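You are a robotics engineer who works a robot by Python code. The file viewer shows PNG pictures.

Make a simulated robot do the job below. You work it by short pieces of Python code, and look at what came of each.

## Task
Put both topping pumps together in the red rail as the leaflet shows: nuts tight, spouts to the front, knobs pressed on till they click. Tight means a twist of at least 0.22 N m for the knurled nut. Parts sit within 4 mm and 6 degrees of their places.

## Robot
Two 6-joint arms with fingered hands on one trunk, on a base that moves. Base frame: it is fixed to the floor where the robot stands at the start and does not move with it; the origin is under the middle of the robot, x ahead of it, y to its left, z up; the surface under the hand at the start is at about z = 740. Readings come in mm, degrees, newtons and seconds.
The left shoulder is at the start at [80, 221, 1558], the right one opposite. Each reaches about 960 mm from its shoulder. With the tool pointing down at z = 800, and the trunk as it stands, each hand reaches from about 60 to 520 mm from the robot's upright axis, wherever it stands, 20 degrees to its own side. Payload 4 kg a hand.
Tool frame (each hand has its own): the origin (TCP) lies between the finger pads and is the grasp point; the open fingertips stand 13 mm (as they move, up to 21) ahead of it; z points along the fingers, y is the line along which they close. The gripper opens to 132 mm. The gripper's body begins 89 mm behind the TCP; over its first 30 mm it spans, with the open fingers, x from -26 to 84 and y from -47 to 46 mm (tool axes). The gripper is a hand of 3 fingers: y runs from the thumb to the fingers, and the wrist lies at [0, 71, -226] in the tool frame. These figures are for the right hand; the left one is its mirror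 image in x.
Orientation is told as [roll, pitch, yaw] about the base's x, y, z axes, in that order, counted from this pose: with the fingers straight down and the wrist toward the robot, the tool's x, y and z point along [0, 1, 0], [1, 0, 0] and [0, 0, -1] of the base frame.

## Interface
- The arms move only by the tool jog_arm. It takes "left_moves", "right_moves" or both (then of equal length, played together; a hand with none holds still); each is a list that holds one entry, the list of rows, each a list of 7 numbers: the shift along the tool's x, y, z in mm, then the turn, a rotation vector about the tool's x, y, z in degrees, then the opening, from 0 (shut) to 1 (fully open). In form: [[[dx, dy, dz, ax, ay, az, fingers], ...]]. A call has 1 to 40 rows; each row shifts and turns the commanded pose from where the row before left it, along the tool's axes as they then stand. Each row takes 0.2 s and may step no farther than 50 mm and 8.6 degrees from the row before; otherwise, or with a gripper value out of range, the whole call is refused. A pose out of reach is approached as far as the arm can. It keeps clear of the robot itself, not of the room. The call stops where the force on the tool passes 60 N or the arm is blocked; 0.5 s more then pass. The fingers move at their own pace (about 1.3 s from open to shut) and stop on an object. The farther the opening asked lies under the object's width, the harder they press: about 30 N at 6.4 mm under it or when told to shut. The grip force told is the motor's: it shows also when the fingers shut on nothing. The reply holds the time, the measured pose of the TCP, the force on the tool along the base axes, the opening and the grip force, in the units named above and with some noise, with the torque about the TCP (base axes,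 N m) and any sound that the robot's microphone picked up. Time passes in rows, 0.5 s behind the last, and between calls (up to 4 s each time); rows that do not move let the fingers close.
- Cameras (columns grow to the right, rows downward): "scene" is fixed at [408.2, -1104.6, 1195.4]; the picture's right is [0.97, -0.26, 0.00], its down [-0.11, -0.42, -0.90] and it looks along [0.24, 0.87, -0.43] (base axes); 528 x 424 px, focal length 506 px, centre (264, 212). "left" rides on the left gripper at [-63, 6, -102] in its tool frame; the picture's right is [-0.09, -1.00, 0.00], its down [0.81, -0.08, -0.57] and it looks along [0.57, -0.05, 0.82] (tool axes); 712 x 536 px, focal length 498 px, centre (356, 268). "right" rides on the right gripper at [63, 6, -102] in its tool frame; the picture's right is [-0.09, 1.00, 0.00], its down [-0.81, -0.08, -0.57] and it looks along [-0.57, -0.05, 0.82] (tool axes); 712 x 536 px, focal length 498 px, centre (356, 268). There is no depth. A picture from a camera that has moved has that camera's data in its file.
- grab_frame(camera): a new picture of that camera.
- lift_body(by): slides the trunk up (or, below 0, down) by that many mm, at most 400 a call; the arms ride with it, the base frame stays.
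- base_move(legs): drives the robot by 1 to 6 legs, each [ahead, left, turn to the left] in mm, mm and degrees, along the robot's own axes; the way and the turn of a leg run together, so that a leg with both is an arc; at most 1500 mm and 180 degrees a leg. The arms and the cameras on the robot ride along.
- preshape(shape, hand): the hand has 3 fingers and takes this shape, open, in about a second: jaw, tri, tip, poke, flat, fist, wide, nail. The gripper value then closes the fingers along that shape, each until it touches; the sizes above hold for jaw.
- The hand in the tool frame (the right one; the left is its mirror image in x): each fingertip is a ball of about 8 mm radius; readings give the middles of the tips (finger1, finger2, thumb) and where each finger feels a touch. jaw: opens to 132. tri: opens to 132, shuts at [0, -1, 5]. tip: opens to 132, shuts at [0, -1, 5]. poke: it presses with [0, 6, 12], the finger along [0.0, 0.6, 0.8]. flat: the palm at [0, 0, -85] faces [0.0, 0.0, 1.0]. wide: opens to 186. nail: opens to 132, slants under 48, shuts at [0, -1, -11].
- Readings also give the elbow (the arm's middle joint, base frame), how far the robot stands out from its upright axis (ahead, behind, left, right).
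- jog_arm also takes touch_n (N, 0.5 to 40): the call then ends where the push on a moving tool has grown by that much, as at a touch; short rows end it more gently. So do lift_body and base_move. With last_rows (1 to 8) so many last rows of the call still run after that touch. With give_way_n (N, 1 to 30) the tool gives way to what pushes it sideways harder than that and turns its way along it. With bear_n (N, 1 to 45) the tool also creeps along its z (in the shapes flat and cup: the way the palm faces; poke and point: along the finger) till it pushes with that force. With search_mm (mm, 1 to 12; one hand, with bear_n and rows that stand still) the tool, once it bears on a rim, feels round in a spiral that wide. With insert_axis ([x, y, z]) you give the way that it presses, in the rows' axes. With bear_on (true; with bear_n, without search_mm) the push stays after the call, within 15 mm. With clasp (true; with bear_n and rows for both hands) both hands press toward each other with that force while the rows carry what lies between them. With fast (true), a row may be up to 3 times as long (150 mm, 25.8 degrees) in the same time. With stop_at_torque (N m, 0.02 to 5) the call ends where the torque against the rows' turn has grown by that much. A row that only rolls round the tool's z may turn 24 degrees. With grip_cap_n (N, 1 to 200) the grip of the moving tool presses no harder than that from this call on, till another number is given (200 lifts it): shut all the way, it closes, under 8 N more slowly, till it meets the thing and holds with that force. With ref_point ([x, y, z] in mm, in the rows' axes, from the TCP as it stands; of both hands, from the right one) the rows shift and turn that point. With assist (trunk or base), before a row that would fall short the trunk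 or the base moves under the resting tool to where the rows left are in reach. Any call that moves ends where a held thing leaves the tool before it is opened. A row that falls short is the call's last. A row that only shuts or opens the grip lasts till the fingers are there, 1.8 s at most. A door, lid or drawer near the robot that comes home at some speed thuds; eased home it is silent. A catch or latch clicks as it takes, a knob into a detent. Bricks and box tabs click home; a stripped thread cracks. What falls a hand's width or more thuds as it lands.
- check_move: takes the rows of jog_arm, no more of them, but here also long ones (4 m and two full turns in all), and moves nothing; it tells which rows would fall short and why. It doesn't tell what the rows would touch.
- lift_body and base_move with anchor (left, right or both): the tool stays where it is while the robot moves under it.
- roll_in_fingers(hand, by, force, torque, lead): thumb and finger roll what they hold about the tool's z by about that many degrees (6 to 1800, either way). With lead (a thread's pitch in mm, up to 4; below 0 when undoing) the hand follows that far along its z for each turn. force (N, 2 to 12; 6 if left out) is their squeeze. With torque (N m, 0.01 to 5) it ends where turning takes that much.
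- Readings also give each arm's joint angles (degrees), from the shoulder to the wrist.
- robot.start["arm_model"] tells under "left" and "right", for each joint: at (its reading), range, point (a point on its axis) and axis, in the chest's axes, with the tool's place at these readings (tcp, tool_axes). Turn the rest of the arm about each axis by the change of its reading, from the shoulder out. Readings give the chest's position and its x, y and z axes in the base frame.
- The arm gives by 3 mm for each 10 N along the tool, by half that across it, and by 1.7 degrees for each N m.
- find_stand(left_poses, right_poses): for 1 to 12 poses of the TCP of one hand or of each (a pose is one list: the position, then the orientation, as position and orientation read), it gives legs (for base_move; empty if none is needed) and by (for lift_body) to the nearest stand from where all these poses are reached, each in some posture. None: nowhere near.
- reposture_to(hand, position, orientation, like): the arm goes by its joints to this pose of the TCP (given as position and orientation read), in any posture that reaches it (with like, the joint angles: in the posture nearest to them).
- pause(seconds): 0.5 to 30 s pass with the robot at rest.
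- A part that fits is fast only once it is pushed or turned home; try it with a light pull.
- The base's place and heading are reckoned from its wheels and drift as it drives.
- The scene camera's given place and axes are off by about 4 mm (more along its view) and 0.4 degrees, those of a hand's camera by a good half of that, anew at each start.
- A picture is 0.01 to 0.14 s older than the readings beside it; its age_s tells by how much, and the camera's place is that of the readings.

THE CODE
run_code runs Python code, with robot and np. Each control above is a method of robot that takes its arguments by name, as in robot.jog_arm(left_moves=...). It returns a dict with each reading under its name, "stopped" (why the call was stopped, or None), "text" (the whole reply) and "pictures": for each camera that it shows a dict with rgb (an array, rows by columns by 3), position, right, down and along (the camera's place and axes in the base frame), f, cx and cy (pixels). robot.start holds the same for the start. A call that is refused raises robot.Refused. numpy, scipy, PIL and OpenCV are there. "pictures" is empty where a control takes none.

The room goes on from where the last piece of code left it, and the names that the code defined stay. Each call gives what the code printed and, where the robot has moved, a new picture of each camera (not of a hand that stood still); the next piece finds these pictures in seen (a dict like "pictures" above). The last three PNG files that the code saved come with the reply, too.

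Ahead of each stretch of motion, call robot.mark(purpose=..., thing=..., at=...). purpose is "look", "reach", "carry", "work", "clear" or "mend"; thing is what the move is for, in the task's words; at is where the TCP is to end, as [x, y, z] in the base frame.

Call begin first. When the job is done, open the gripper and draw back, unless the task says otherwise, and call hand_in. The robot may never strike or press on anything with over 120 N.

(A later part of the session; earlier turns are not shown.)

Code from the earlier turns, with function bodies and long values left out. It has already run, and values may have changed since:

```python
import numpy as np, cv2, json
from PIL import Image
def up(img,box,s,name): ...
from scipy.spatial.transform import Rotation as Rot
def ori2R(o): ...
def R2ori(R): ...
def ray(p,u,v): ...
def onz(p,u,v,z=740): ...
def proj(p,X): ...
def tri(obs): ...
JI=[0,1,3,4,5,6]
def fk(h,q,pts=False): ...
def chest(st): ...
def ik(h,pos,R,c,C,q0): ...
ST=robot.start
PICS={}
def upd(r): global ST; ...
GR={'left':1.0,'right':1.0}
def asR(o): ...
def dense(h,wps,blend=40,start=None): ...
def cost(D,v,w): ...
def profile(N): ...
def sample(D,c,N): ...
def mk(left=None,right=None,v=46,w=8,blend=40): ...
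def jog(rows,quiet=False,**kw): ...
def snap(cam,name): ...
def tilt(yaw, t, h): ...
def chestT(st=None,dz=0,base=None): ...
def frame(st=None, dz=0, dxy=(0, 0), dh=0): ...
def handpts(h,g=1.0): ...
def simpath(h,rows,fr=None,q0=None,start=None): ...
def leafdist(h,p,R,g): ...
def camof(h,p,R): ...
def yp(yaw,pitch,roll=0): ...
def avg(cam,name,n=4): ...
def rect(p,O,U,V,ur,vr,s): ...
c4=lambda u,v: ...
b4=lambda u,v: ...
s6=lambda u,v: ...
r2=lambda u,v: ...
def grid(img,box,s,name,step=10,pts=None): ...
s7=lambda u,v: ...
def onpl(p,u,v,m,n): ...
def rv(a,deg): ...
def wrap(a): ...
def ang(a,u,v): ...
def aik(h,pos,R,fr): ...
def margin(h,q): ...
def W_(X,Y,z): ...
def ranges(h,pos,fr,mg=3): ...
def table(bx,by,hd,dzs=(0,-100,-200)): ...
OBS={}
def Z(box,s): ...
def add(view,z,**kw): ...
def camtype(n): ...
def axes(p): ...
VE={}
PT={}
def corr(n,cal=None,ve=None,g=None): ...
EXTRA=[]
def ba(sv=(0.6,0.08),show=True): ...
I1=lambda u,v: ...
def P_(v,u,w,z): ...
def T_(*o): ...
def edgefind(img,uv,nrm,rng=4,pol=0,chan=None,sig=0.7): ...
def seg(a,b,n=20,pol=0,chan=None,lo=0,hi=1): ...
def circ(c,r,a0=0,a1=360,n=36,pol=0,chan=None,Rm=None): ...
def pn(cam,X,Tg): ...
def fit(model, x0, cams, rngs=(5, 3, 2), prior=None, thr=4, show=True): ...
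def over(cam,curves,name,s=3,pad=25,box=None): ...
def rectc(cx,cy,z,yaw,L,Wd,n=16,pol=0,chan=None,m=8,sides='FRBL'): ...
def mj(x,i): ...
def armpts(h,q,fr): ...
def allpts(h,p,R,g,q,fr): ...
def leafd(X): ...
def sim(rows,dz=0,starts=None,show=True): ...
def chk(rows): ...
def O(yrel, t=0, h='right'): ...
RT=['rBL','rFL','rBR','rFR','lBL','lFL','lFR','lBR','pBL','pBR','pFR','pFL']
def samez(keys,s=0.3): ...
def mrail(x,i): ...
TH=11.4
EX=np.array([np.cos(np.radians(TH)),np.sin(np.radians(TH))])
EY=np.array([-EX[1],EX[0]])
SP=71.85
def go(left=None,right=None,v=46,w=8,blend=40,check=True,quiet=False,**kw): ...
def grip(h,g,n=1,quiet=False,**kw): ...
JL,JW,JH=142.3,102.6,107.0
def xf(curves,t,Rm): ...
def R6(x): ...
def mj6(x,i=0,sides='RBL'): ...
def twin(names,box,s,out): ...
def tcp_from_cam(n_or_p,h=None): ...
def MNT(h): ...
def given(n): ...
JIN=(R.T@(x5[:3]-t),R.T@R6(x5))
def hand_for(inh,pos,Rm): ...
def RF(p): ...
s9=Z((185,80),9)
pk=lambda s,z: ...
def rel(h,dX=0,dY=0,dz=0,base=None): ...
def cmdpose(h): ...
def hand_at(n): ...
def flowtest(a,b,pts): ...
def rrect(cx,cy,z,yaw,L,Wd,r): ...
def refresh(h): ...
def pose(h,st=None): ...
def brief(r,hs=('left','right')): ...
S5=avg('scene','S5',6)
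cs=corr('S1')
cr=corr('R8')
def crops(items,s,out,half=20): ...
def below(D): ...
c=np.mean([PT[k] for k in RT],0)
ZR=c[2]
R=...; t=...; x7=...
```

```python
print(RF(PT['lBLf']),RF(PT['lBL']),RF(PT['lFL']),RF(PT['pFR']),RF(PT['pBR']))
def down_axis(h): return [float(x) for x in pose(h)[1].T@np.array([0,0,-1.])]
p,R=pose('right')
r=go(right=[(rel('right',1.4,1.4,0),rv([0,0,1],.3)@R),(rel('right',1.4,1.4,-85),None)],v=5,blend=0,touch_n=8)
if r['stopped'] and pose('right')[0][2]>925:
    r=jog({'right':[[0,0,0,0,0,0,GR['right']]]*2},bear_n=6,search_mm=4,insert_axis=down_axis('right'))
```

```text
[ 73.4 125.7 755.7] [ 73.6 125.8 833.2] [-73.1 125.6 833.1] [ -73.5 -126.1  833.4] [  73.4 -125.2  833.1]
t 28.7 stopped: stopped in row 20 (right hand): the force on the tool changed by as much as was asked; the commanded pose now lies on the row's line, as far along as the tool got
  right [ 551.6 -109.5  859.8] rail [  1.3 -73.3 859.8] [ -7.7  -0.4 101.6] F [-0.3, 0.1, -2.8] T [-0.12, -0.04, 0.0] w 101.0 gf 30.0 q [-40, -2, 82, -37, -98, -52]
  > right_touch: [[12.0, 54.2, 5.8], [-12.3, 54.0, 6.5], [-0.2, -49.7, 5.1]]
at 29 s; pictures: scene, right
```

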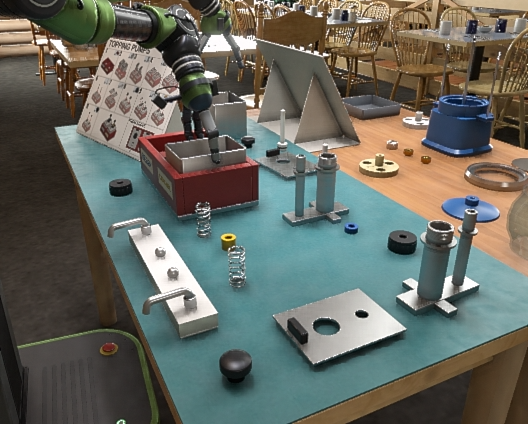

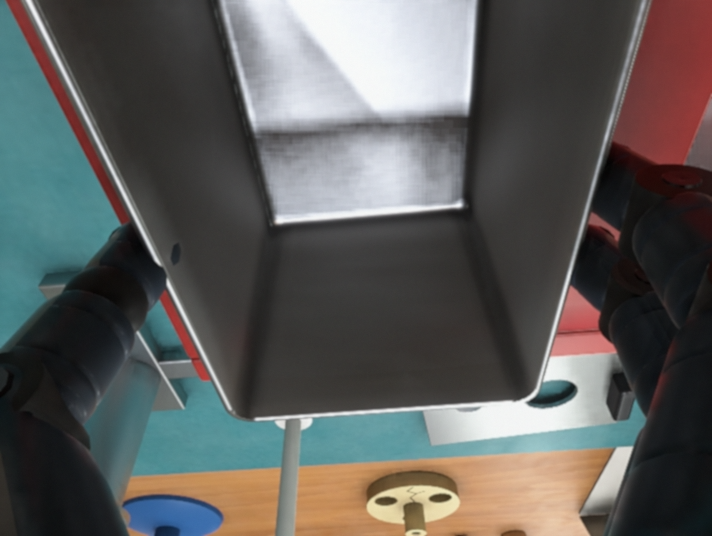

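```python
R9=avg('right','R9',2)
xl=fit(lambda x,i:mj6(np.r_[x[:3],0,0,x[3]],sides='FRL'),[675.2,366.7,848,101.4],[corr('L4')],rngs=(14,8,4,2));print(RF(xl[:3]))
over(corr('L4'),mj6(np.r_[xl[:3],0,0,xl[3]],sides='FRBL'),'a.png',3)
for k in['cylR','tubR','cyl2','tub2','ft1','ft2','ft3b','tab1','tab1n','tab2','tab2b','f2a','f2b','f2c','t2a','t2b','plRtop','plLtop','nutR','blue','yel','spr1','lid1','lid2','lid3','lid4','big','small','lidLa','lidLc']: print(k,RF(PT[k]),end='; ')
```

```text
fit [674.19 366.61 848.68  99.45] n 180 med 0.83
[215.6 369.3 848.7]
cylR [ 171.9 -561.9  865.5]; tubR [ 231.9 -559.3  874.9]; cyl2 [ 190.2 -240.4  865.6]; tub2 [ 130.7 -240.6  874.9]; ft1 [ 124.7 -544.   749. ]; ft2 [ 126.4 -585.4  749.8]; ft3b [ 258.4 -538.   749.5]; tab1 [ 183.7 -608.9  748.9]; tab1n [ 164.9 -610.3  748.8]; tab2 [ 161.1 -515.6  748. ]; tab2b [ 179.7 -515.2  748.4]; f2a [ 104.6 -261.   749.3]; f2b [ 104.7 -220.5  749.5]; f2c [ 238.8 -259.7  749.3]; t2a [ 182.1 -287.2  749.1]; t2b [ 201.7 -286.   747.6]; plRtop [ 250.3 -139.8  850.2]; plLtop [306.  157.5 850.6]; nutR [ 240.9 -419.3  762.9]; blue [ 197. -326.  750.]; yel [ -37.9 -279.5  760.7]; spr1 [ -67.8 -389.5  800.2]; lid1 [ -63.7 -502.5  748.6]; lid2 [ -62.9 -612.7  748.9]; lid3 [  86.5 -611.6  749.2]; lid4 [  85.8 -502.   749.3]; big [  -9.1 -557.6  749.3]; small [  51.2 -557.   749.4]; lidLa [190.1  95.5 748.4]; lidLc [209.2 -49.7 750.1];
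at 29 s; pictures: a.png
```

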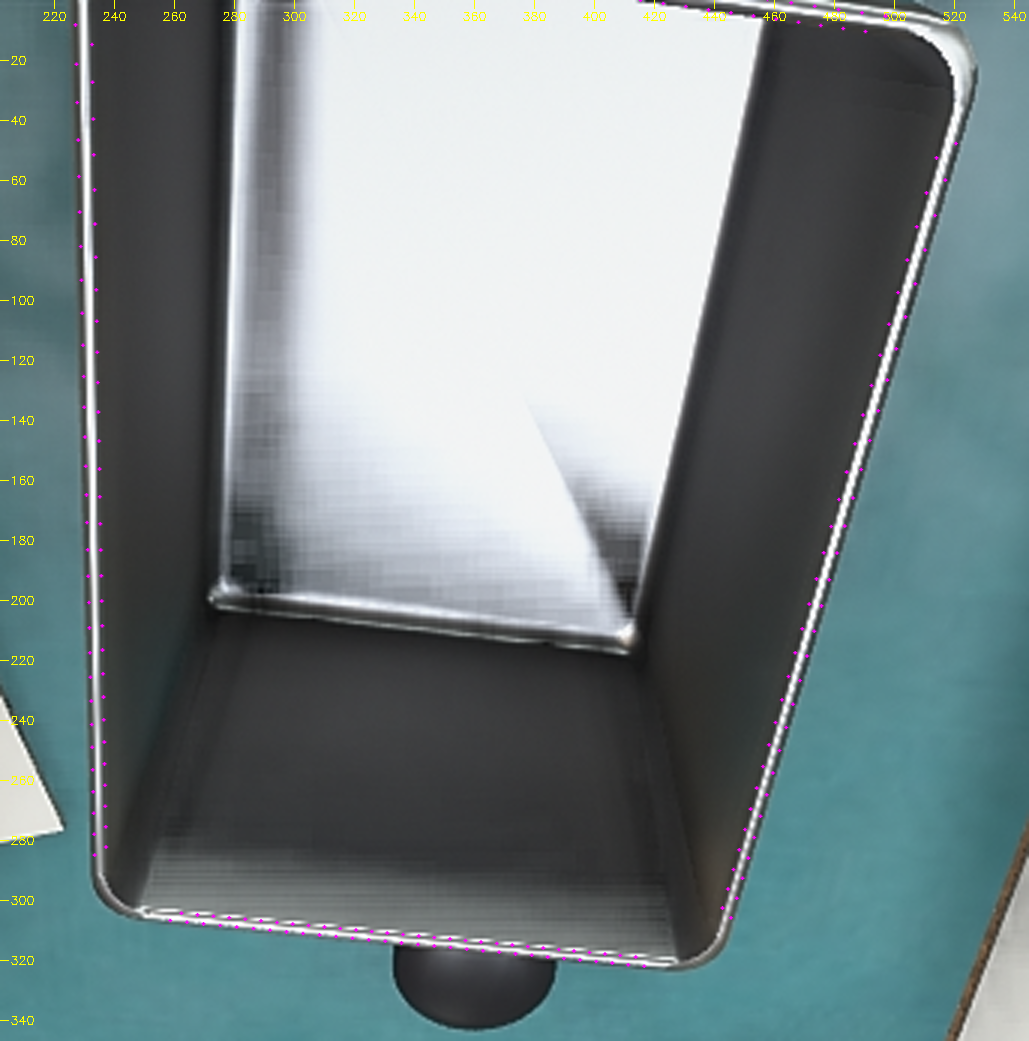

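```python
robot.mark(purpose='clear',thing='right jar',at=list(rel('right',0,0,50)))
r=grip('right',0.95)
wr=[(rel('right',0,0,70),None),(W_(60,-330,960),O(90,4)),(np.r_[PT['cylR'][:2],935],O(92.5),0.6)]
wl=[((674.2,366.6,895),O(178.05)),((674.2,366.6,847),O(178.05),0.94)]
rows=mk(left=wl,right=wr,v=42,blend=[35,80])
o=sim(rows);ok=chk(rows)
print([RF(x[0]).round().tolist() for x in o['right']])
```

```text
t 29.9 stopped: None
  right [ 549.7 -108.1  860.9] rail [ -0.2 -71.4 860.9] [ -7.7  -0.5 101.7] F [0.0, -0.6, -0.7] T [0.02, -0.02, 0.0] w 127.7 gf 0.1 q [-40, -2, 82, -36, -98, -52]
  tips [[12.0, 71.3, 6.1], [-12.0, 71.1, 6.3], [-0.4, -72.2, 5.2]]
left margin [18, 18, 18, 18, 19, 19, 20, 20, 20, 21, 21, 22, 23, 23, 24, 24] jump 2 leaflet 45 end q [ 23.  14.  61.  21. -38. 147.]
right margin [14, 10, 9, 13, 16, 19, 23, 26, 29, 32, 36, 39, 43, 48, 49, 44] jump 11 leaflet 193 end q [  25.   33.   46.  -38.  -61. -109.]
arm-arm 195
16 rows: every row is in reach
left fingertips at the last pose, as now bent (base frame): [[599.0, 367.0, 841.0], [603.0, 344.0, 841.0], [748.0, 380.0, 842.0]]
right fingertips at the last pose, as now bent (base frame): [[785.0, -489.0, 930.0], [809.0, -484.0, 930.0], [831.0, -625.0, 931.0]]
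[[-0.0, -71.0, 879.0], [0.0, -74.0, 912.0], [7.0, -104.0, 935.0], [17.0, -144.0, 939.0], [26.0, -184.0, 944.0], [35.0, -224.0, 948.0], [45.0, -263.0, 952.0], [56.0, -303.0, 955.0], [69.0, -342.0, 956.0], [84.0, -380.0, 954.0], [102.0, -417.0, 951.0], [119.0, -453.0, 947.0], [137.0, -490.0, 943.0], [155.0, -527.0, 939.0], [167.0, -551.0, 936.0], [172.0, -562.0, 935.0]]
at 30 s; pictures: scene, right
```

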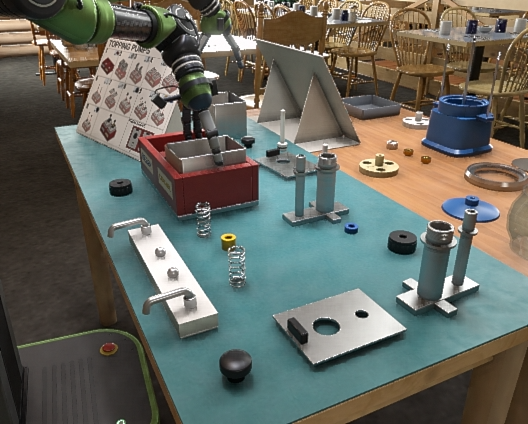

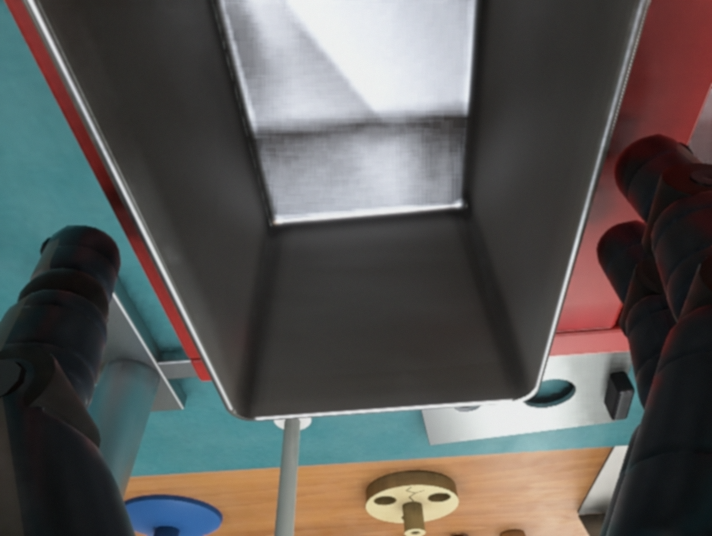

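```python
wl=[((674.2,366.6,895),O(178.05)),((674.2,366.6,847),O(178.05))]
rows=mk(left=wl,right=wr,v=42,blend=[35,80])
robot.mark(purpose='reach',thing='left jar and pump body',at=[674,367,847])
r=jog(rows);print(r['right_fingertips'])
L5=avg('left','L5',2);R10=avg('right','R10',3)
xl=fit(lambda x,i:mj6(np.r_[x[:3],0,0,x[3]],sides='FRL'),xl,[corr('L5')],rngs=(14,8,4,2));t,R=hand_at('L5');print(R.T@(xl[:3]-t))
```

```text
t 34.4 stopped: None
  left [673.7 366.3 846.6] rail [215.1 369.1 846.6] [  -0.3   -0.  -170.6] F [0.0, -0.4, -1.1] T [0.01, 0.01, -0.02] w 132.1 gf 0.1 q [24, 14, 61, 21, -38, 147]
  right [ 811.9 -555.2  935.2] rail [ 168.4 -561.6  935.2] [ -0.1  -0.  103.4] F [1.2, 0.8, 0.1] T [0.01, -0.04, 0.0] w 78.9 gf 0.0 q [24, 32, 49, -38, -62, -109]
[[11.8, 47.6, 4.9], [-12.5, 47.0, 4.4], [-0.1, -48.1, 3.7]]
fit [674.03 365.95 848.03  99.28] n 121 med 0.33
[ 0.4 -0.3 -1.4]
at 34 s; pictures: scene, right, left
```

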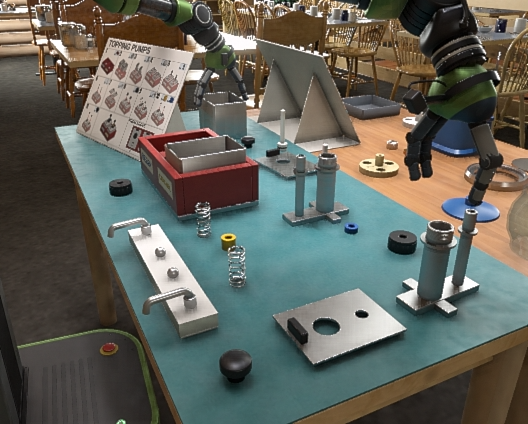

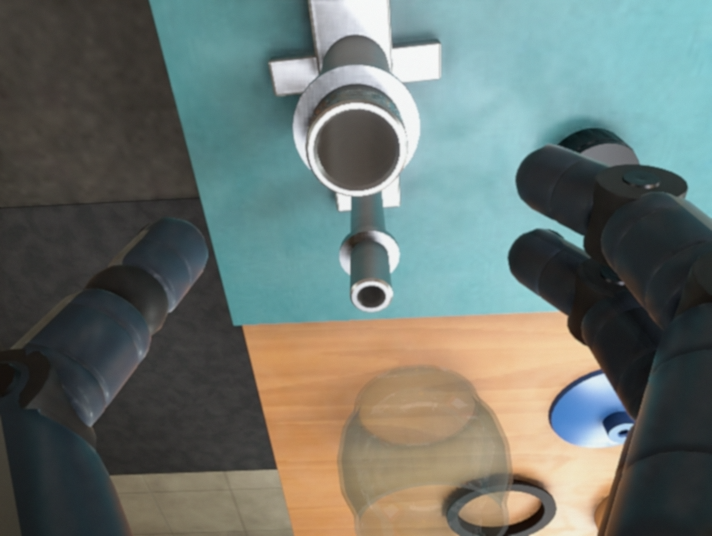

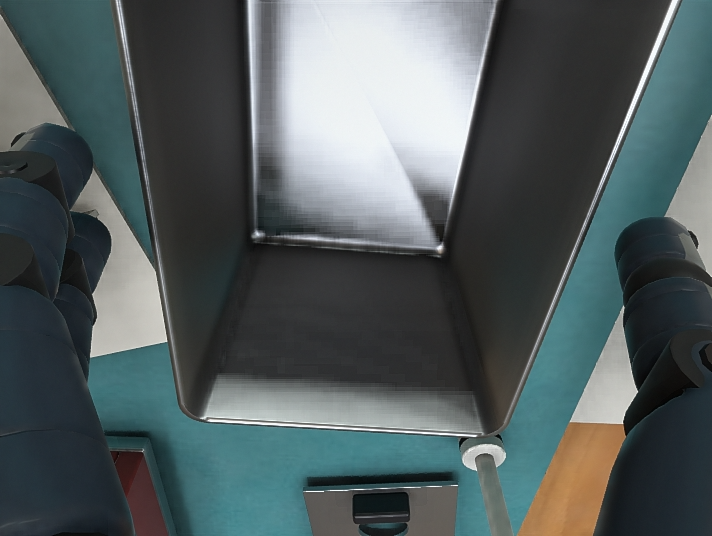

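```python
t,R=hand_at('L5');JINL=(R.T@(xl[:3]-t)+[0,2,0],R.T@rv([0,0,1],xl[3]))
r=grip('left',0.6)
tp,tR=hand_for(JINL,W_(0,SP,949),rv([0,0,1],TH));print(RF(tp),R2ori(tR))
wl=[(rel('left',0,0,105),None),(W_(195,200,957),O(140)),(W_(120,75,955),O(98)),(tp,tR)]
rows=mk(left=wl,v=36,w=7,blend=[35,90,70])
o=sim(rows);ok=chk(rows)
JP=np.array([[a*JL/2,b*JW/2,c] for a in(-1,1) for b in(-1,1) for c in(0,-JH)])
print([round(leafd(np.c_[p+(JINL[0]+JP@JINL[1].T)@R.T,np.zeros(8)])) for p,R,q,_ in o['left']])
print([RF(x[0]).round().tolist() for x in o['left']])
if ok:
    robot.mark(purpose='carry',thing='left jar',at=list(W_(0,SP,862)))
    r=jog(rows)
    L6=avg('left','L6',2);S6=avg('scene','S6',5)
    t,R=hand_at('L6');x7=fit(mj6,np.r_[t+R@JINL[0],Rot.from_matrix(R@JINL[1]).as_euler('xyz',degrees=True)],[corr('L6')],rngs=(12,6,3,2),prior=[3,3,1,1,1,1])
    m2=lambda x,i:mj6(x,sides='FRL')
    x7=fit(m2,np.r_[t+R@JINL[0],Rot.from_matrix(R@JINL[1]).as_euler('xyz',degrees=True)],[corr('L6')],rngs=(12,6,3,2),prior=[3,3,1,1,1,1]);print(RF(x7[:3]),RF(x7[:3]+R6(x7)@[0,0,-JH]))
    over(corr('L6'),m2(x7,0)+pk(1,ZR)+pk(-1,ZR),'a.png',2,box=(0,0,712,536))
```

```text
t 35.8 stopped: None
  left [674.2 366.6 847.4] rail [215.6 369.3 847.4] [  -0.3   -0.1 -170.6] F [1.4, -0.2, -0.2] T [0.04, 0.05, 0.0] w 97.4 gf 30.5 q [24, 14, 60, 21, -38, 147]
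  > left_touch: [[-12.0, 52.3, 5.1], [12.3, 52.4, 4.7], [-0.8, -50.8, 2.1]]
  tips [[-11.9, 57.3, 5.1], [11.6, 56.4, 5.1], [0.0, -57.4, 3.7]]
[  0.4  70.1 947.6] [ -0.3  -0.  101.5]
left margin [22, 20, 17, 17, 22, 26, 30, 34, 38, 42, 44, 42, 39, 37, 34, 32, 32, 32, 33, 33] jump 7 leaflet 49 end q [-13. -14. 109.  38. -81. 106.]
arm-arm 343
20 rows: every row is in reach
left fingertips at the last pose, as now bent (base frame): [[522.0, 90.0, 942.0], [498.0, 86.0, 941.0], [533.0, -24.0, 943.0]]
[147, 133, 116, 96, 80, 65, 53, 46, 46, 51, 57, 65, 73, 76, 74, 74, 77, 81, 89, 93]
[[216.0, 369.0, 863.0], [216.0, 369.0, 890.0], [216.0, 369.0, 925.0], [214.0, 354.0, 949.0], [211.0, 328.0, 954.0], [207.0, 298.0, 954.0], [203.0, 268.0, 955.0], [198.0, 240.0, 956.0], [191.0, 213.0, 956.0], [182.0, 189.0, 956.0], [173.0, 167.0, 956.0], [162.0, 146.0, 956.0], [150.0, 126.0, 956.0], [137.0, 109.0, 955.0], [123.0, 96.0, 955.0], [101.0, 82.0, 954.0], [67.0, 73.0, 952.0], [33.0, 71.0, 950.0], [11.0, 71.0, 948.0], [0.0, 70.0, 948.0]]
t 40.3 stopped: None
  left [521.3  32.  945.8] rail [ -0.4  71.5 945.8] [ -0.3   0.2 101.6] F [-0.4, -0.3, -3.4] T [-0.01, -0.04, 0.0] w 97.1 gf 30.1 q [-12, -14, 108, 38, -82, 106]
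  > left_touch: [[-12.1, 52.3, 5.2], [11.4, 52.0, 4.7], [-0.6, -52.0, 4.3]]
fit [521.13  29.9  949.08   5.64   0.83  11.19] n 75 med 0.66
fit [522.8   32.74 947.64   0.04   0.61  11.16] n 131 med 0.21
[  1.2  71.9 947.6] [  0.1  72.  840.6]
at 40 s; pictures: scene, left, a.png
```

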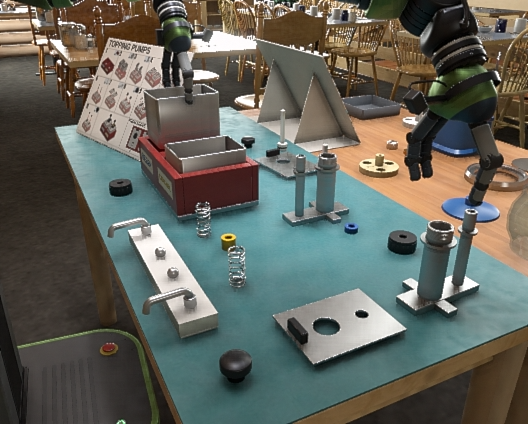

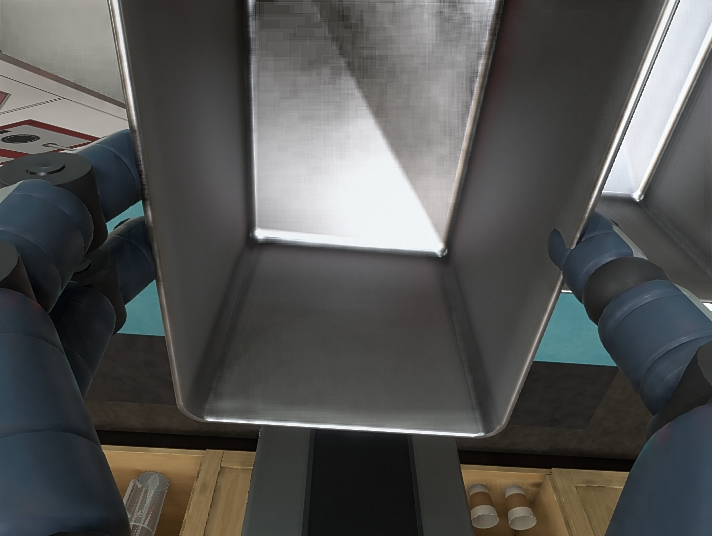

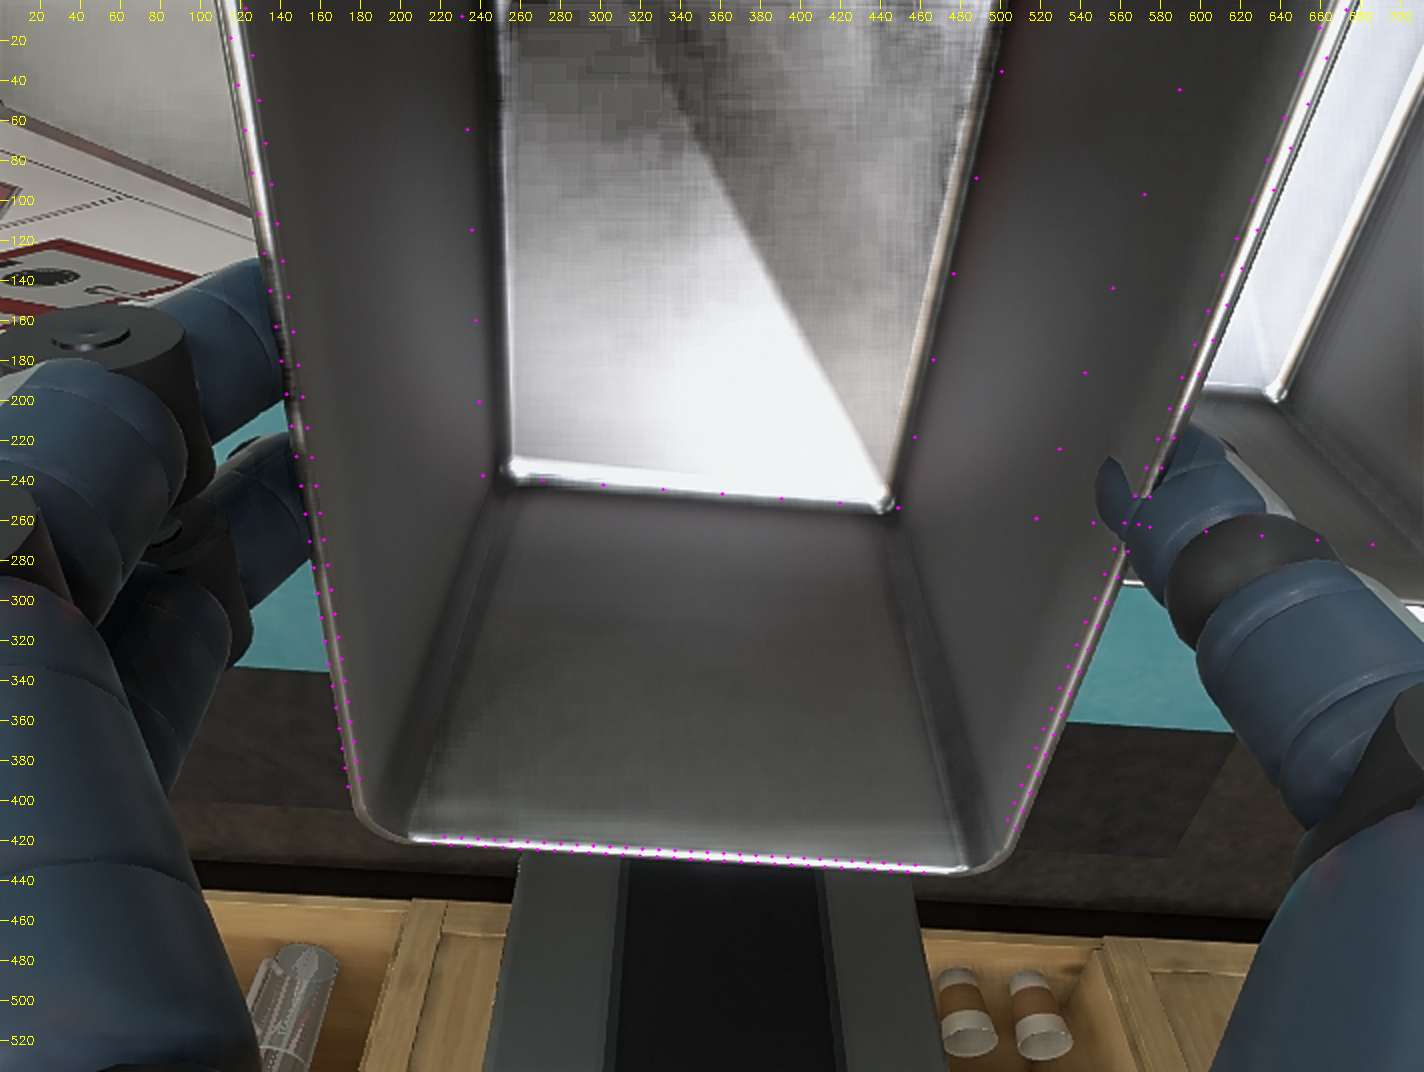

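```python
cs=corr('S1');cs['rgb']=S6['rgb']
for z in(880,900,920,935):
    uv=proj(cs,rrect(*W_(0,SP,z),TH,JL,JW,7));l=uv[uv[:,0].argmin()];rr=uv[uv[:,0].argmax()]
    print(z,l,rr,edgefind(cs['rgb'],np.array([l,rr]),np.array([[1.,0],[1,0]]),3)[0].round(2).tolist())
t,R=hand_at('L6');c=t+R@(JINL[0]-[0,2,0]);print(RF(c),RF(c+R@JINL[1]@[0,0,-JH]))
r=go(left=[(rel('left',-.2,0,-90),None)],v=5,blend=0,touch_n=8)
if r['stopped'] and pose('left')[0][2]>925:
    r=jog({'left':[[0,0,0,0,0,0,GR['left']]]*2},bear_n=6,search_mm=4,insert_axis=down_axis('left'))
```

```text
880 [146.2 120.1] [218.8 122.5] [0.3, 1.01]
900 [145.3 111.5] [218.4 113.8] [0.25, 0.79]
920 [144.4 102.8] [218.  104.9] [0.6, 1.25]
935 [143.7  96.2] [217.8  98.2] [0.42, 1.34]
[ -0.8  71.2 947.1] [ -0.8  70.7 840.1]
t 44.8 stopped: None
  left [522.   30.8 861.1] rail [  0.1  70.2 861.1] [ -0.5   0.1 101.5] F [-2.4, -1.3, 3.6] T [0.15, 0.07, -0.06] w 96.8 gf 29.7 q [-12, -11, 92, 40, -71, 96]
  > left_touch: [[-11.4, 52.0, 5.7], [11.2, 51.7, 4.9], [0.7, -52.2, 4.4]]
at 45 s; pictures: scene, left
```

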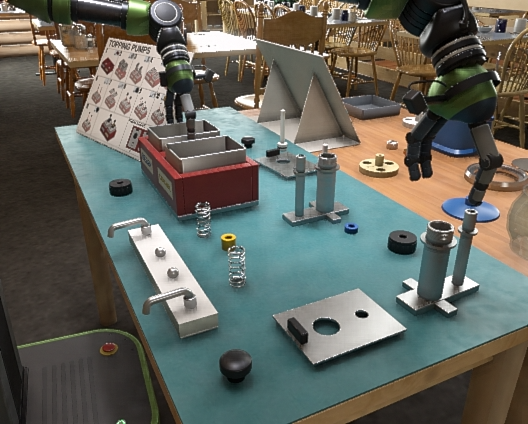

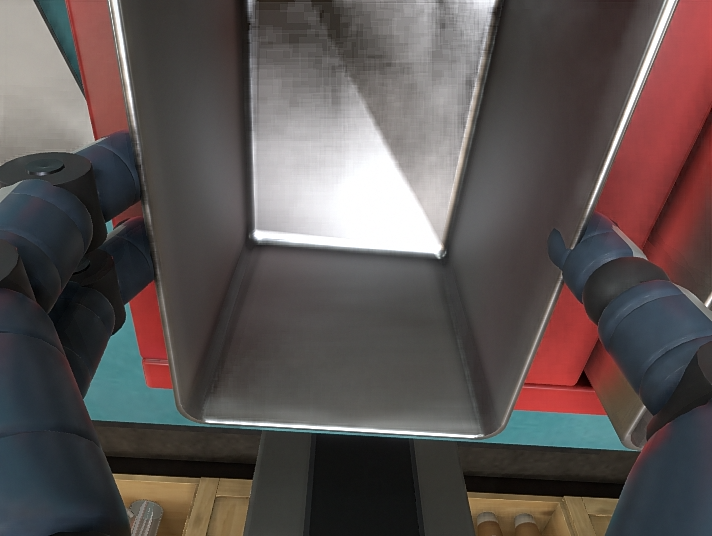

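```python
L7=avg('left','L7',2)
grid(R10['rgb'],(255,0,455,320),4,'a.png',20)
cams=[corr('R10'),corr('R2'),corr('R1')]
def mb(x,i):
    cx,cy,z,ri,ro=x;return [circ([cx,cy,z],ri,pol=1)]+([circ([cx,cy,z],ro,-100,100,n=20,pol=-1)] if i<2 else [])
xb=fit(mb,[*PT['cylR'],14.5,18],cams,rngs=(5,3,2))
def mt(x,i):
    cx,cy,z,ri,ro=x;return [circ([cx,cy,z],ri,pol=1),circ([cx,cy,z],ro,pol=-1)]
xt=fit(mt,[*PT['tubR'],5,8.5],cams,rngs=(5,3,2))
over(cams[0],mb(xb,0)+mt(xt,0),'b.png',4)
print(RF(xb[:3]),RF(xt[:3]),np.linalg.norm(xt[:2]-xb[:2]),np.degrees(np.arctan2(*(xt[:2]-xb[:2])[::-1])))
```

```text
fit [ 815.83 -554.58  866.86   15.53   17.6 ] n 130 med 0.32
fit [ 874.3  -540.    875.41    5.78    8.57] n 206 med 0.53
[ 172.4 -561.7  866.9] [ 232.6 -559.   875.4] 60.25928514059276 14.001154422472117
at 45 s; pictures: a.png, b.png
```

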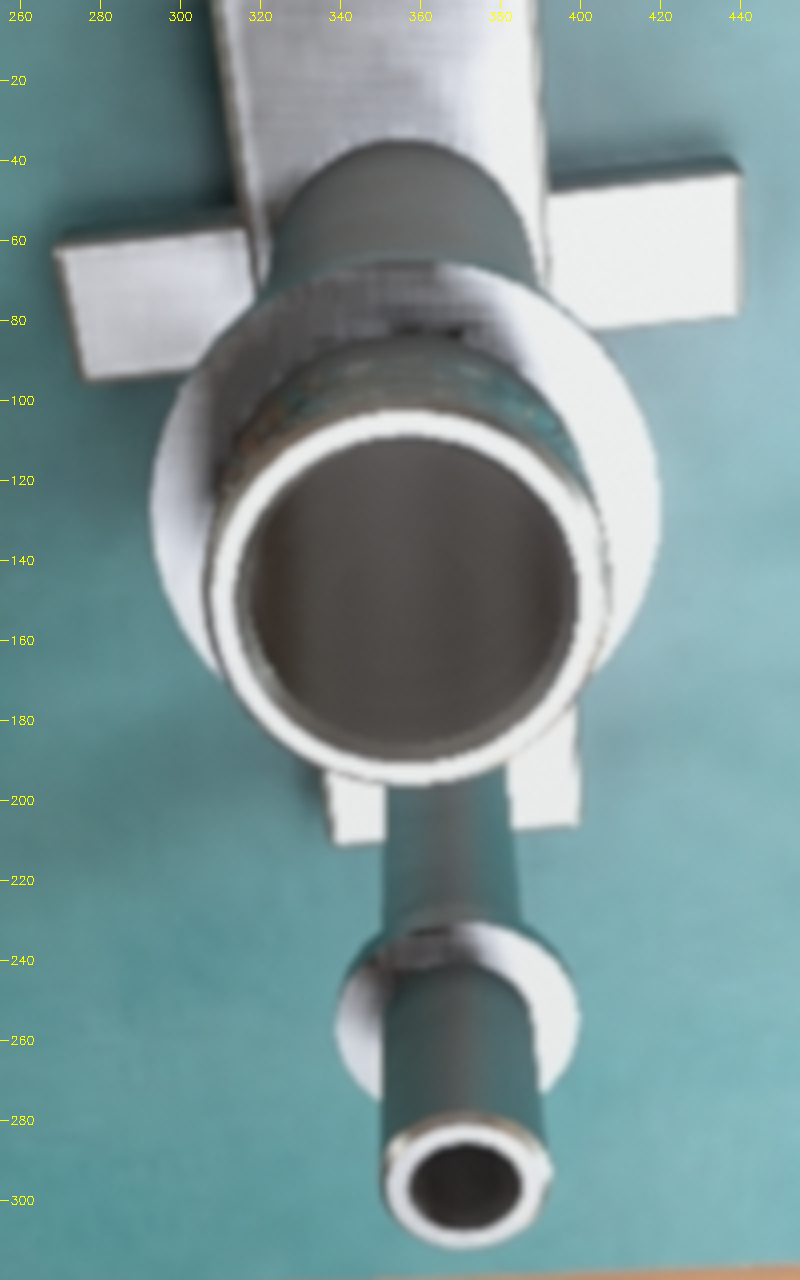

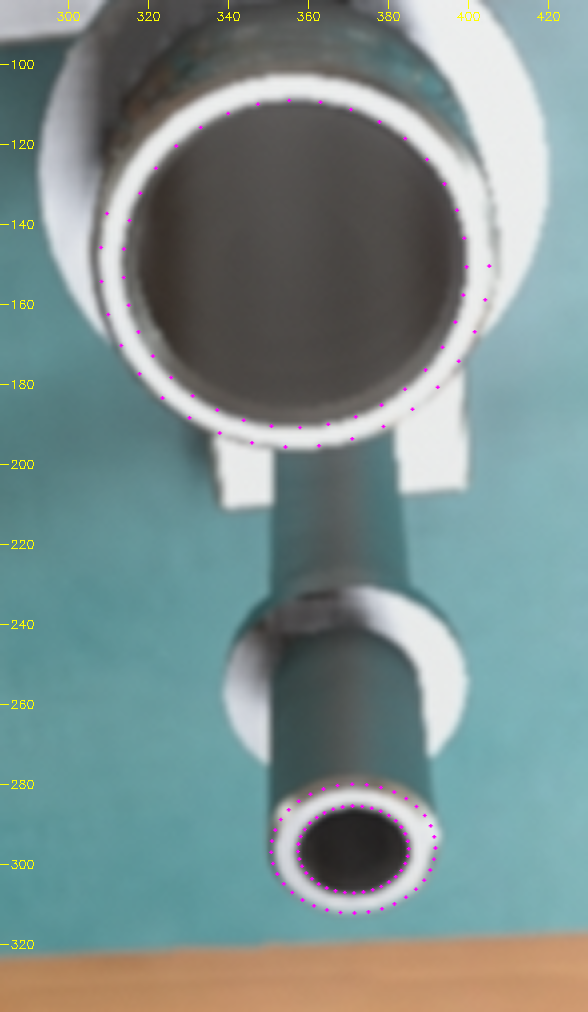

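```python
add('R10',Z((255,0),4),tab1n=(52,246),tab1=(84,381),tab2=(743,170),tab2b=(740,314),ft3b=(580,824))
OBS['cylR']['R10']=tuple(proj(corr('R10'),xb[:3]));OBS['tubR']['R10']=(371.4,296.3)
OBS['f2a']['R1']=(535.2,218.3);OBS['f2b']['R1']=(585,214.5);add('R3',I1,t2a=(609.5,173.2),t2b=(602,202.2))
VE.clear();N_=ba((0.5,.08))
c=np.mean([PT[k] for k in RT],0);print('rail',c);RC=c[:2];ZR=c[2]
cams=[corr('R10'),corr('R2'),corr('R1')]
xb=fit(mb,xb,cams);xt=fit(mt,xt,cams)
def mf(x,i):
    return [circ([xb[0],xb[1],x[0]],x[1],*[(60,300),(10,200),(0,170)][i],n=30)]
xf_=fit(mf,[850,25],cams,rngs=(8,4,2))
def mf2(x,i):
    return [circ([xt[0],xt[1],x[0]],x[1],*[(70,140),(40,180),(40,150)][i],n=20),circ([xt[0],xt[1],x[0]],x[1],*[(230,300),(200,270),(220,270)][i],n=10)]
xf2=fit(mf2,[849,14],cams,rngs=(8,4,2))
Image.fromarray(np.concatenate([cv2.resize(over(cams[i],mf(xf_,i)+mf2(xf2,i),None,4),(500,700)) for i in range(3)],1)).save('a.png')
def Olook(yrel,t,h):
    R=O(yrel);return R@Rot.from_rotvec([0,np.radians(t if h=='left' else -t),0]).as_matrix()
robot.mark(purpose='clear',thing='left jar',at=list(W_(225,185,1010)))
r=grip('left',0.93)
wl=[(rel('left',0,0,75),None),(W_(225,185,1010),Olook(122,18,'left'),1.0)]
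rows=mk(left=wl,blend=40);o=sim(rows);ok=chk(rows)
for dz in(-80,-130,-180): print(dz,round(leafd(o['left'][-1][3]+[0,0,dz,0])))
p,R=o['left'][-1][:2]
for dz in(0,-80,-130): print(proj(camof('left',p+[0,0,dz],R),[W_(20,72,885),W_(20,-72,885),W_(20,72,940)]).round().tolist())
```

```text
cost 50.3 {'scene': array([ 1.54, -1.34,  0.24, -0.28, -0.15,  0.02]), 'left': array([-1.71,  0.32, -1.92, -0.01, -0.22,  0.01]), 'right': array([-0.8 , -1.63, -2.58, -0.16,  0.12,  0.03]), 'drift': array([-0.11,  2.53,  0.12])}
L1 8 rms 0.11 worst nut8 [-0.24  0.23] [ 0.03 -0.06 -0.18 -0.    0.03 -0.01]
L2 4 rms 0.18 worst nut8 [ 0.34 -0.19] [-0.23  0.09  0.2  -0.01 -0.04  0.06]
L3 14 rms 0.14 worst rFR [-0.06  0.33] [ 0.02  0.18 -0.11  0.01 -0.01 -0.04]
L4 3 rms 0.05 worst lidLc [-0.1  -0.07] [-0.05 -0.01  0.02  0.    0.01 -0.02]
R0 1 rms 0.06 worst lid2 [0.09 0.  ] [ 0.21  0.04  0.1   0.   -0.03  0.01]
R1 26 rms 0.25 worst tab1 [-0.1  -0.95] [-0.24  0.05  0.28  0.05  0.07 -0.01]
R10 7 rms 0.21 worst cylR [-0.   -0.53] [-0.34  0.01 -0.28  0.02 -0.04 -0.  ]
R2 16 rms 0.26 worst ft3b [-0.68 -0.27] [ 0.16  0.03  0.17 -0.01  0.02  0.05]
R3 9 rms 0.2 worst ft3b [0.28 0.28] [-0.04 -0.12 -0.51 -0.03  0.02 -0.03]
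R6 2 rms 0.12 worst f2a [0.05 0.22] [ 0.36 -0.05  0.08 -0.03 -0.06  0.02]
R7 2 rms 0.08 worst f2a [-0.05 -0.11] [-0.01 -0.02  0.06  0.02  0.   -0.04]
R8 3 rms 0.05 worst plRtop [0.01 0.09] [ 0.1  -0.15  0.16 -0.02 -0.03 -0.02]
S1 42 rms 0.35 worst ft1 [-0.18 -0.87] 
rail [535.7 -38.  833.4]
fit [ 815.08 -554.53  866.99   15.49   17.55] n 130 med 0.43
fit [ 873.6  -539.86  875.37    5.8     8.61] n 209 med 0.67
fit [846.37  25.02] n 75 med 0.26
fit [845.61  13.93] n 81 med 0.37
t 46.9 stopped: None
  left [522.4  32.  862.5] rail [  0.8  71.2 862.5] [ -0.4   0.  101.5] F [0.4, 0.2, 0.1] T [0.02, 0.02, -0.02] w 123.2 gf 0.1 q [-12, -11, 92, 40, -71, 96]
  tips [[-12.4, 70.1, 5.3], [12.4, 70.6, 5.1], [0.0, -70.6, 4.1]]
left margin [41, 36, 30, 27, 25, 23, 23, 24, 24] jump 8 leaflet 20 end q [ 11.  24.  73.  43. -90. 125.]
arm-arm 344
9 rows: every row is in reach
left fingertips at the last pose, as now bent (base frame): [[678.0, 246.0, 996.0], [662.0, 230.0, 1004.0], [767.0, 136.0, 1001.0]]
-80 88
-130 39
-180 -9
[[316.0, 309.0], [449.0, 364.0], [310.0, 375.0]]
[[307.0, 410.0], [457.0, 454.0], [299.0, 498.0]]
[[300.0, 489.0], [464.0, 523.0], [290.0, 597.0]]
at 47 s; pictures: scene, left, a.png
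```

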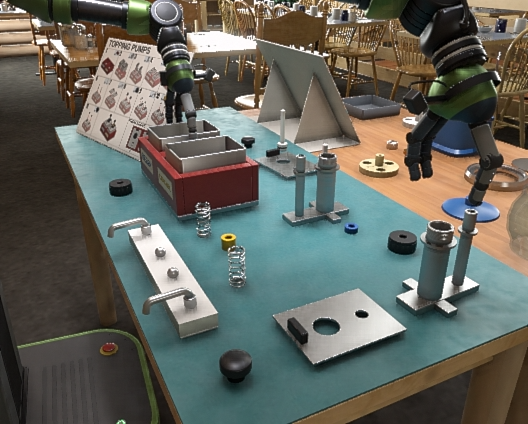

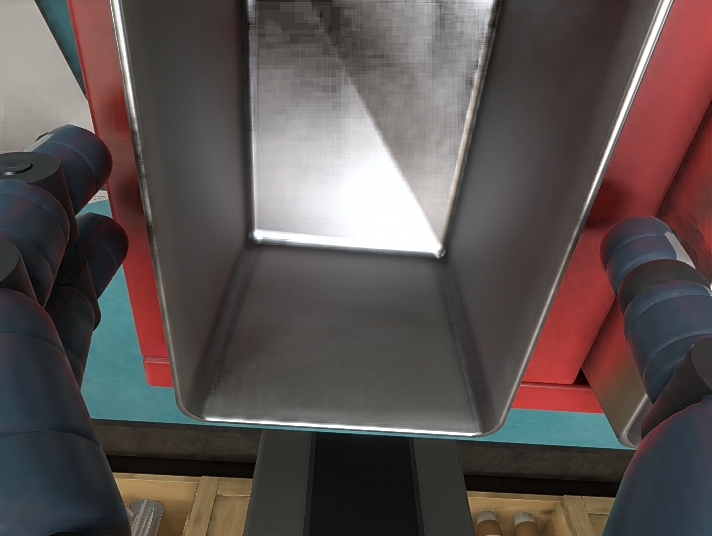

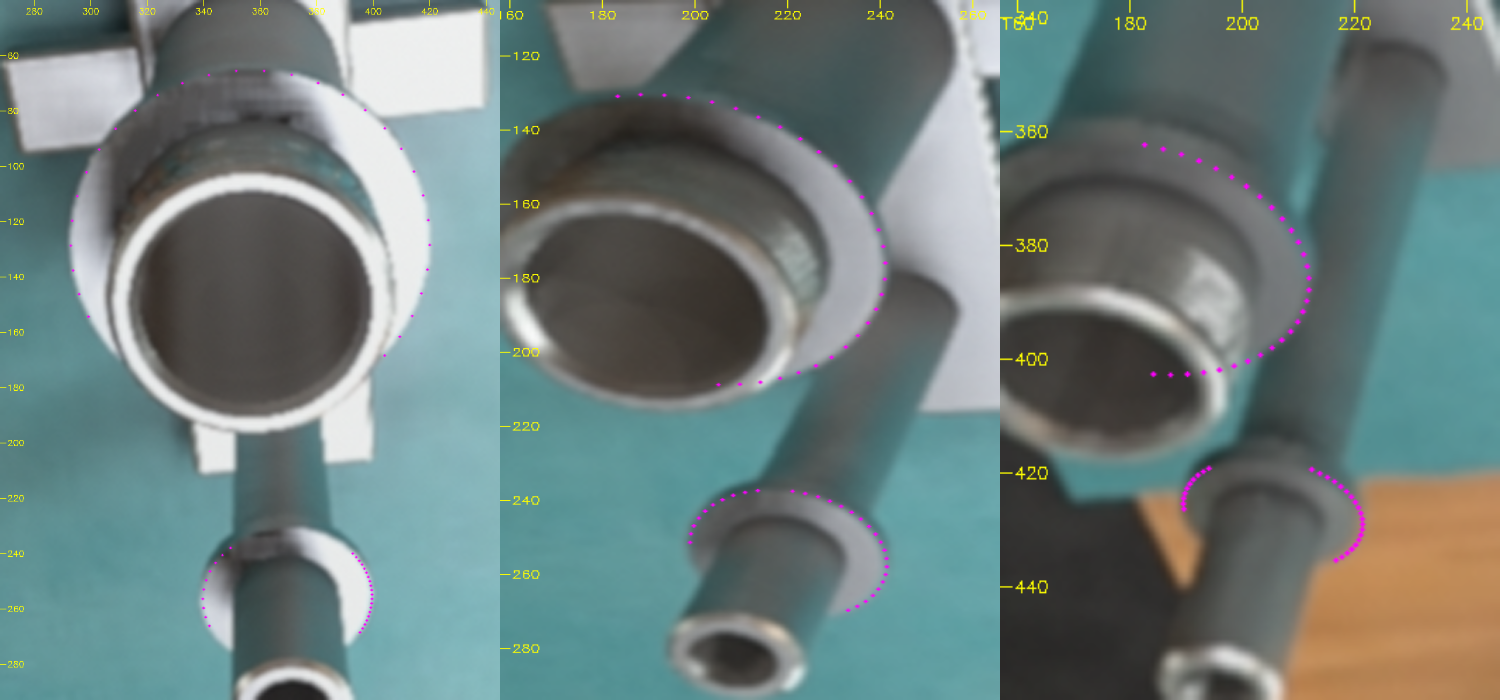

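```python
wl=[(rel('left',0,0,70),None),(W_(150,85,975),Olook(100,8,'left')),(W_(230,185,1010),Olook(122,18,'left'),1.0)]
rows=mk(left=wl,blend=[35,70]);o=sim(rows)
if chk(rows):
    r=jog(rows)
    L8=avg('left','L8',3)
for dz in(-60,-80,-100):
    fr=frame(dz=dz);print(dz,[round(margin('right',aik('right',p,O(y),fr))) for p,y in[(np.r_[xb[:2],862],92.6),(np.r_[xb[:2],960],60),(W_(100,-450,990),0),(W_(60,-300,1000),-50),(W_(20,-SP,1000),-90),(W_(20,SP,1000),-90),(np.r_[PT['cyl2'][:2],862],-90)]])
```

```text
left margin [41, 37, 31, 28, 26, 24, 24, 24, 25, 25] jump 7 leaflet 54 end q [ 11.  24.  72.  43. -90. 125.]
arm-arm 341
10 rows: every row is in reach
left fingertips at the last pose, as now bent (base frame): [[683.0, 247.0, 996.0], [667.0, 231.0, 1004.0], [772.0, 137.0, 1001.0]]
t 49.4 stopped: None
  left [ 724.8  188.7 1005.5] rail [ 230.2  184.8 1005.5] [ 18.5   0.1 133.2] F [0.0, -0.8, 0.3] T [-0.03, -0.01, -0.02] w 130.7 gf 0.1 q [11, 25, 71, 43, -90, 124]
-60 [42, 24, -22, -27, 14, 26, 23]
-80 [48, 21, -25, -30, 11, 23, 20]
-100 [49, 19, -27, -32, 8, 20, 18]
at 49 s; pictures: scene, left
```

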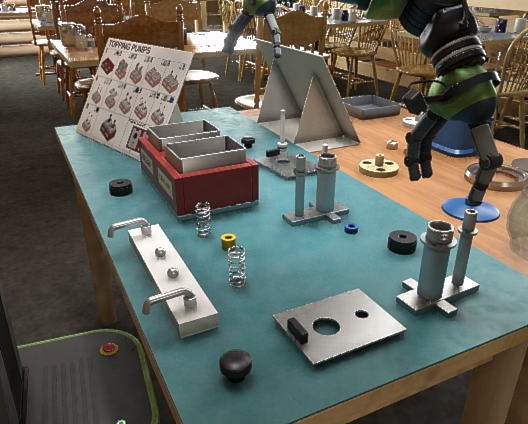

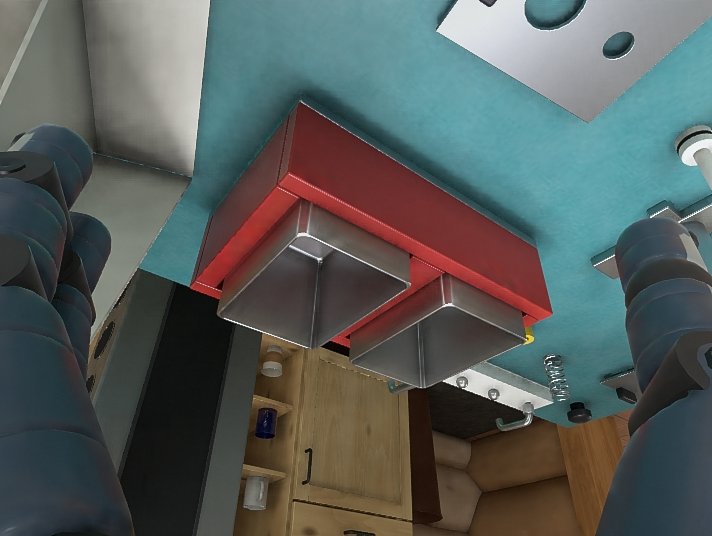

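```python
def Otilt(yrel,t,dirrel):
    # hand at yaw yrel, fingers leaning by t toward the rail-frame direction dirrel
    a=np.radians(dirrel+TH);ax=np.array([np.sin(a),-np.cos(a),0]);return rv(ax,t)@O(yrel) if t else O(yrel)
fr=frame()
print([ (y,round(margin('right',aik('right',np.r_[xb[:2],862],O(y),fr)))) for y in(92,102,112,122,132)])
print([ (y,[round(margin('right',aik('right',W_(20,s*SP,z),O(y),fr))) for s in(1,-1) for z in(1005,880)]) for y in(-90,-80,-70,-60,-50)])
for t in(0,12):
  for z in(900,935):
    for P in[(110,-500),(80,-470),(60,-440),(80,-420),(90,-380)]:
        print(t,z,P,[round(margin('right',aik('right',W_(*P,z),Otilt(y,t,-30),fr))) for y in(60,30,0,-30,-50,-70,-90)])
```

```text
[(92, -99), (102, -99), (112, 21), (122, 27), (132, 20)]
[(-90, [33, 51, 21, 37]), (-80, [28, 44, 15, 31]), (-70, [22, 38, 8, 24]), (-60, [16, 32, 2, 19]), (-50, [10, 26, -3, 13])]
0 900 (110, -500) [31, 19, 15, -99, -99, 15, 17]
0 900 (80, -470) [27, 13, 4, 1, 2, 5, 11]
0 900 (60, -440) [24, 9, -1, -4, -3, 1, 8]
0 900 (80, -420) [23, 8, 0, -3, -1, 3, 10]
0 900 (90, -380) [19, 6, -2, -4, -1, 4, 12]
0 935 (110, -500) [26, 12, 4, 1, 2, 4, 9]
0 935 (80, -470) [22, 7, -3, -7, -6, -2, 5]
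0 935 (60, -440) [19, 4, -7, -11, -9, -5, 3]
0 935 (80, -420) [18, 3, -7, -10, -8, -3, 5]
0 935 (90, -380) [15, 0, -9, -11, -8, -2, 7]
12 900 (110, -500) [37, 22, 13, 9, 10, 13, 19]
12 900 (80, -470) [34, 19, 8, 4, 5, 9, 16]
12 900 (60, -440) [32, 16, 6, 2, 3, 8, 15]
12 900 (80, -420) [30, 15, 5, 2, 4, 9, 17]
12 900 (90, -380) [26, 12, 4, 2, 5, 11, 19]
12 935 (110, -500) [33, 17, 6, 2, 3, 7, 13]
12 935 (80, -470) [30, 13, 2, -2, -1, 3, 11]
12 935 (60, -440) [27, 11, 0, -4, -3, 2, 10]
12 935 (80, -420) [25, 9, -1, -4, -2, 4, 12]
12 935 (90, -380) [21, 7, -2, -4, -1, 5, 14]
at 49 s; pictures: none, as the robot has not moved
```

```python
BYAW=np.degrees(np.arctan2(*(xt[:2]-xb[:2])[::-1]));print(BYAW)
robot.mark(purpose='reach',thing='pump body',at=[815,-554.5,863])
r=go(right=[(np.r_[xb[:2],900],O(110)),(np.r_[xb[:2],863],O(115.6))],v=22,w=6)
R11=avg('right','R11',2)
cams=[corr('R11')]
def mbody(x,i,ring=True):
    c=[circ([0,0,0],15.5,pol=1),circ([0,0,0],17.55,-100,100,n=20,pol=-1),circ([60.25,0,8.4],5.8,pol=1,n=24),circ([60.25,0,8.4],8.6,pol=-1,n=24)]
    return xf(c,x[:3],R6(x))
x11=fit(mbody,[*xb[:3],0,0,BYAW],cams,rngs=(12,6,3,2),prior=[3,3,1,.1,.1,1]);t,R=hand_at('R11');print(R.T@(x11[:3]-t))
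over(cams[0],mbody(x11,0),'a.png',3)
```

```text
14.068417037621549
right hand would fall short: row 6, 7 (row 6: the arm is stretched; short by 14.0 mm and 2.0 degrees; the last pose is in reach with the trunk moved by -150.0 mm; with assist the robot looks for a place from which the rows are in reach)
right fingertips at the last pose, as now bent (base frame): [[779.0, -524.0, 859.0], [798.0, -509.0, 859.0], [846.0, -592.0, 860.0]]
Traceback (most recent call last):
  File "code49", line 4, in <module>
    r=go(right=[(np.r_[xb[:2],900],O(110)),(np.r_[xb[:2],863],O(115.6))],v=22,w=6)
  File "code25", line 9, in go
    if not r['text'].startswith('every'): print(r['text']);raise RuntimeError('not in reach')
                                                           ^^^^^^^^^^^^^^^^^^^^^^^^^^^^^^^^^^
RuntimeError: not in reach
at 49 s; pictures: scene
```

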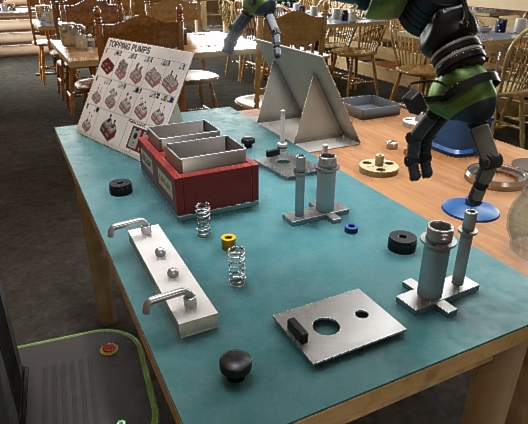

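```python
for z in(900,890,885,880,875,870):
    rows=mk(right=[(np.r_[xb[:2],z],O(115.6))],v=22,w=6)
    r=robot.check_move(right_moves=[rows['right']]);q=aik('right',np.r_[xb[:2],z],O(115.6),frame())
    print(z,q[JI],r['text'].split('\n')[0][:150])
for P,R in[(W_(95,-485,903),Otilt(-30,8,-30)),(W_(80,-470,903),Otilt(-30,12,-30)),(W_(100,-490,903),Otilt(-30,18,-30)),(W_(90,-480,903),Otilt(-30,25,-30))]:
    rows=mk(right=[(W_(110,-500,910),Otilt(50,8,-30)),(P,R)])
    r=robot.check_move(right_moves=[rows['right']]);q=aik('right',P,R,frame());print(q[JI],r['text'].split('\n')[0][:150])
```

```text
900 [  26.5   30.5   45.2  -29.5  -43.7 -131.4] every row is in reach
890 [  26.5   31.7   41.4  -31.   -41.4 -129.4] every row is in reach
885 [  26.5   32.4   39.4  -31.8  -40.2 -128.3] every row is in reach
880 [  26.5   33.1   37.1  -32.8  -39.  -127. ] every row is in reach
875 [  26.4   34.    34.6  -33.9  -37.6 -125.6] right hand would fall short: row 5 (row 5: the arm is stretched; short by 6.0 mm and 2.0 degrees; the last pose is in reach with the trunk moved by -1
870 [  26.4   35.    31.8  -35.3  -36.1 -123.9] right hand would fall short: row 4, 5 (row 4: the arm is stretched; short by 4.0 mm and 1.0 degrees; the last pose is in reach with the trunk moved by
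[  27.8   27.8   51.5   -1.4 -110.5   -3.4] every row is in reach
[  27.4   20.1   63.9   -1.  -111.1   -3. ] every row is in reach
[  28.2   20.6   63.3   -0.9 -105.    -3.7] every row is in reach
[  28.1   13.1   73.6   -0.5 -100.8   -3.5] every row is in reach
at 49 s; pictures: scene
```

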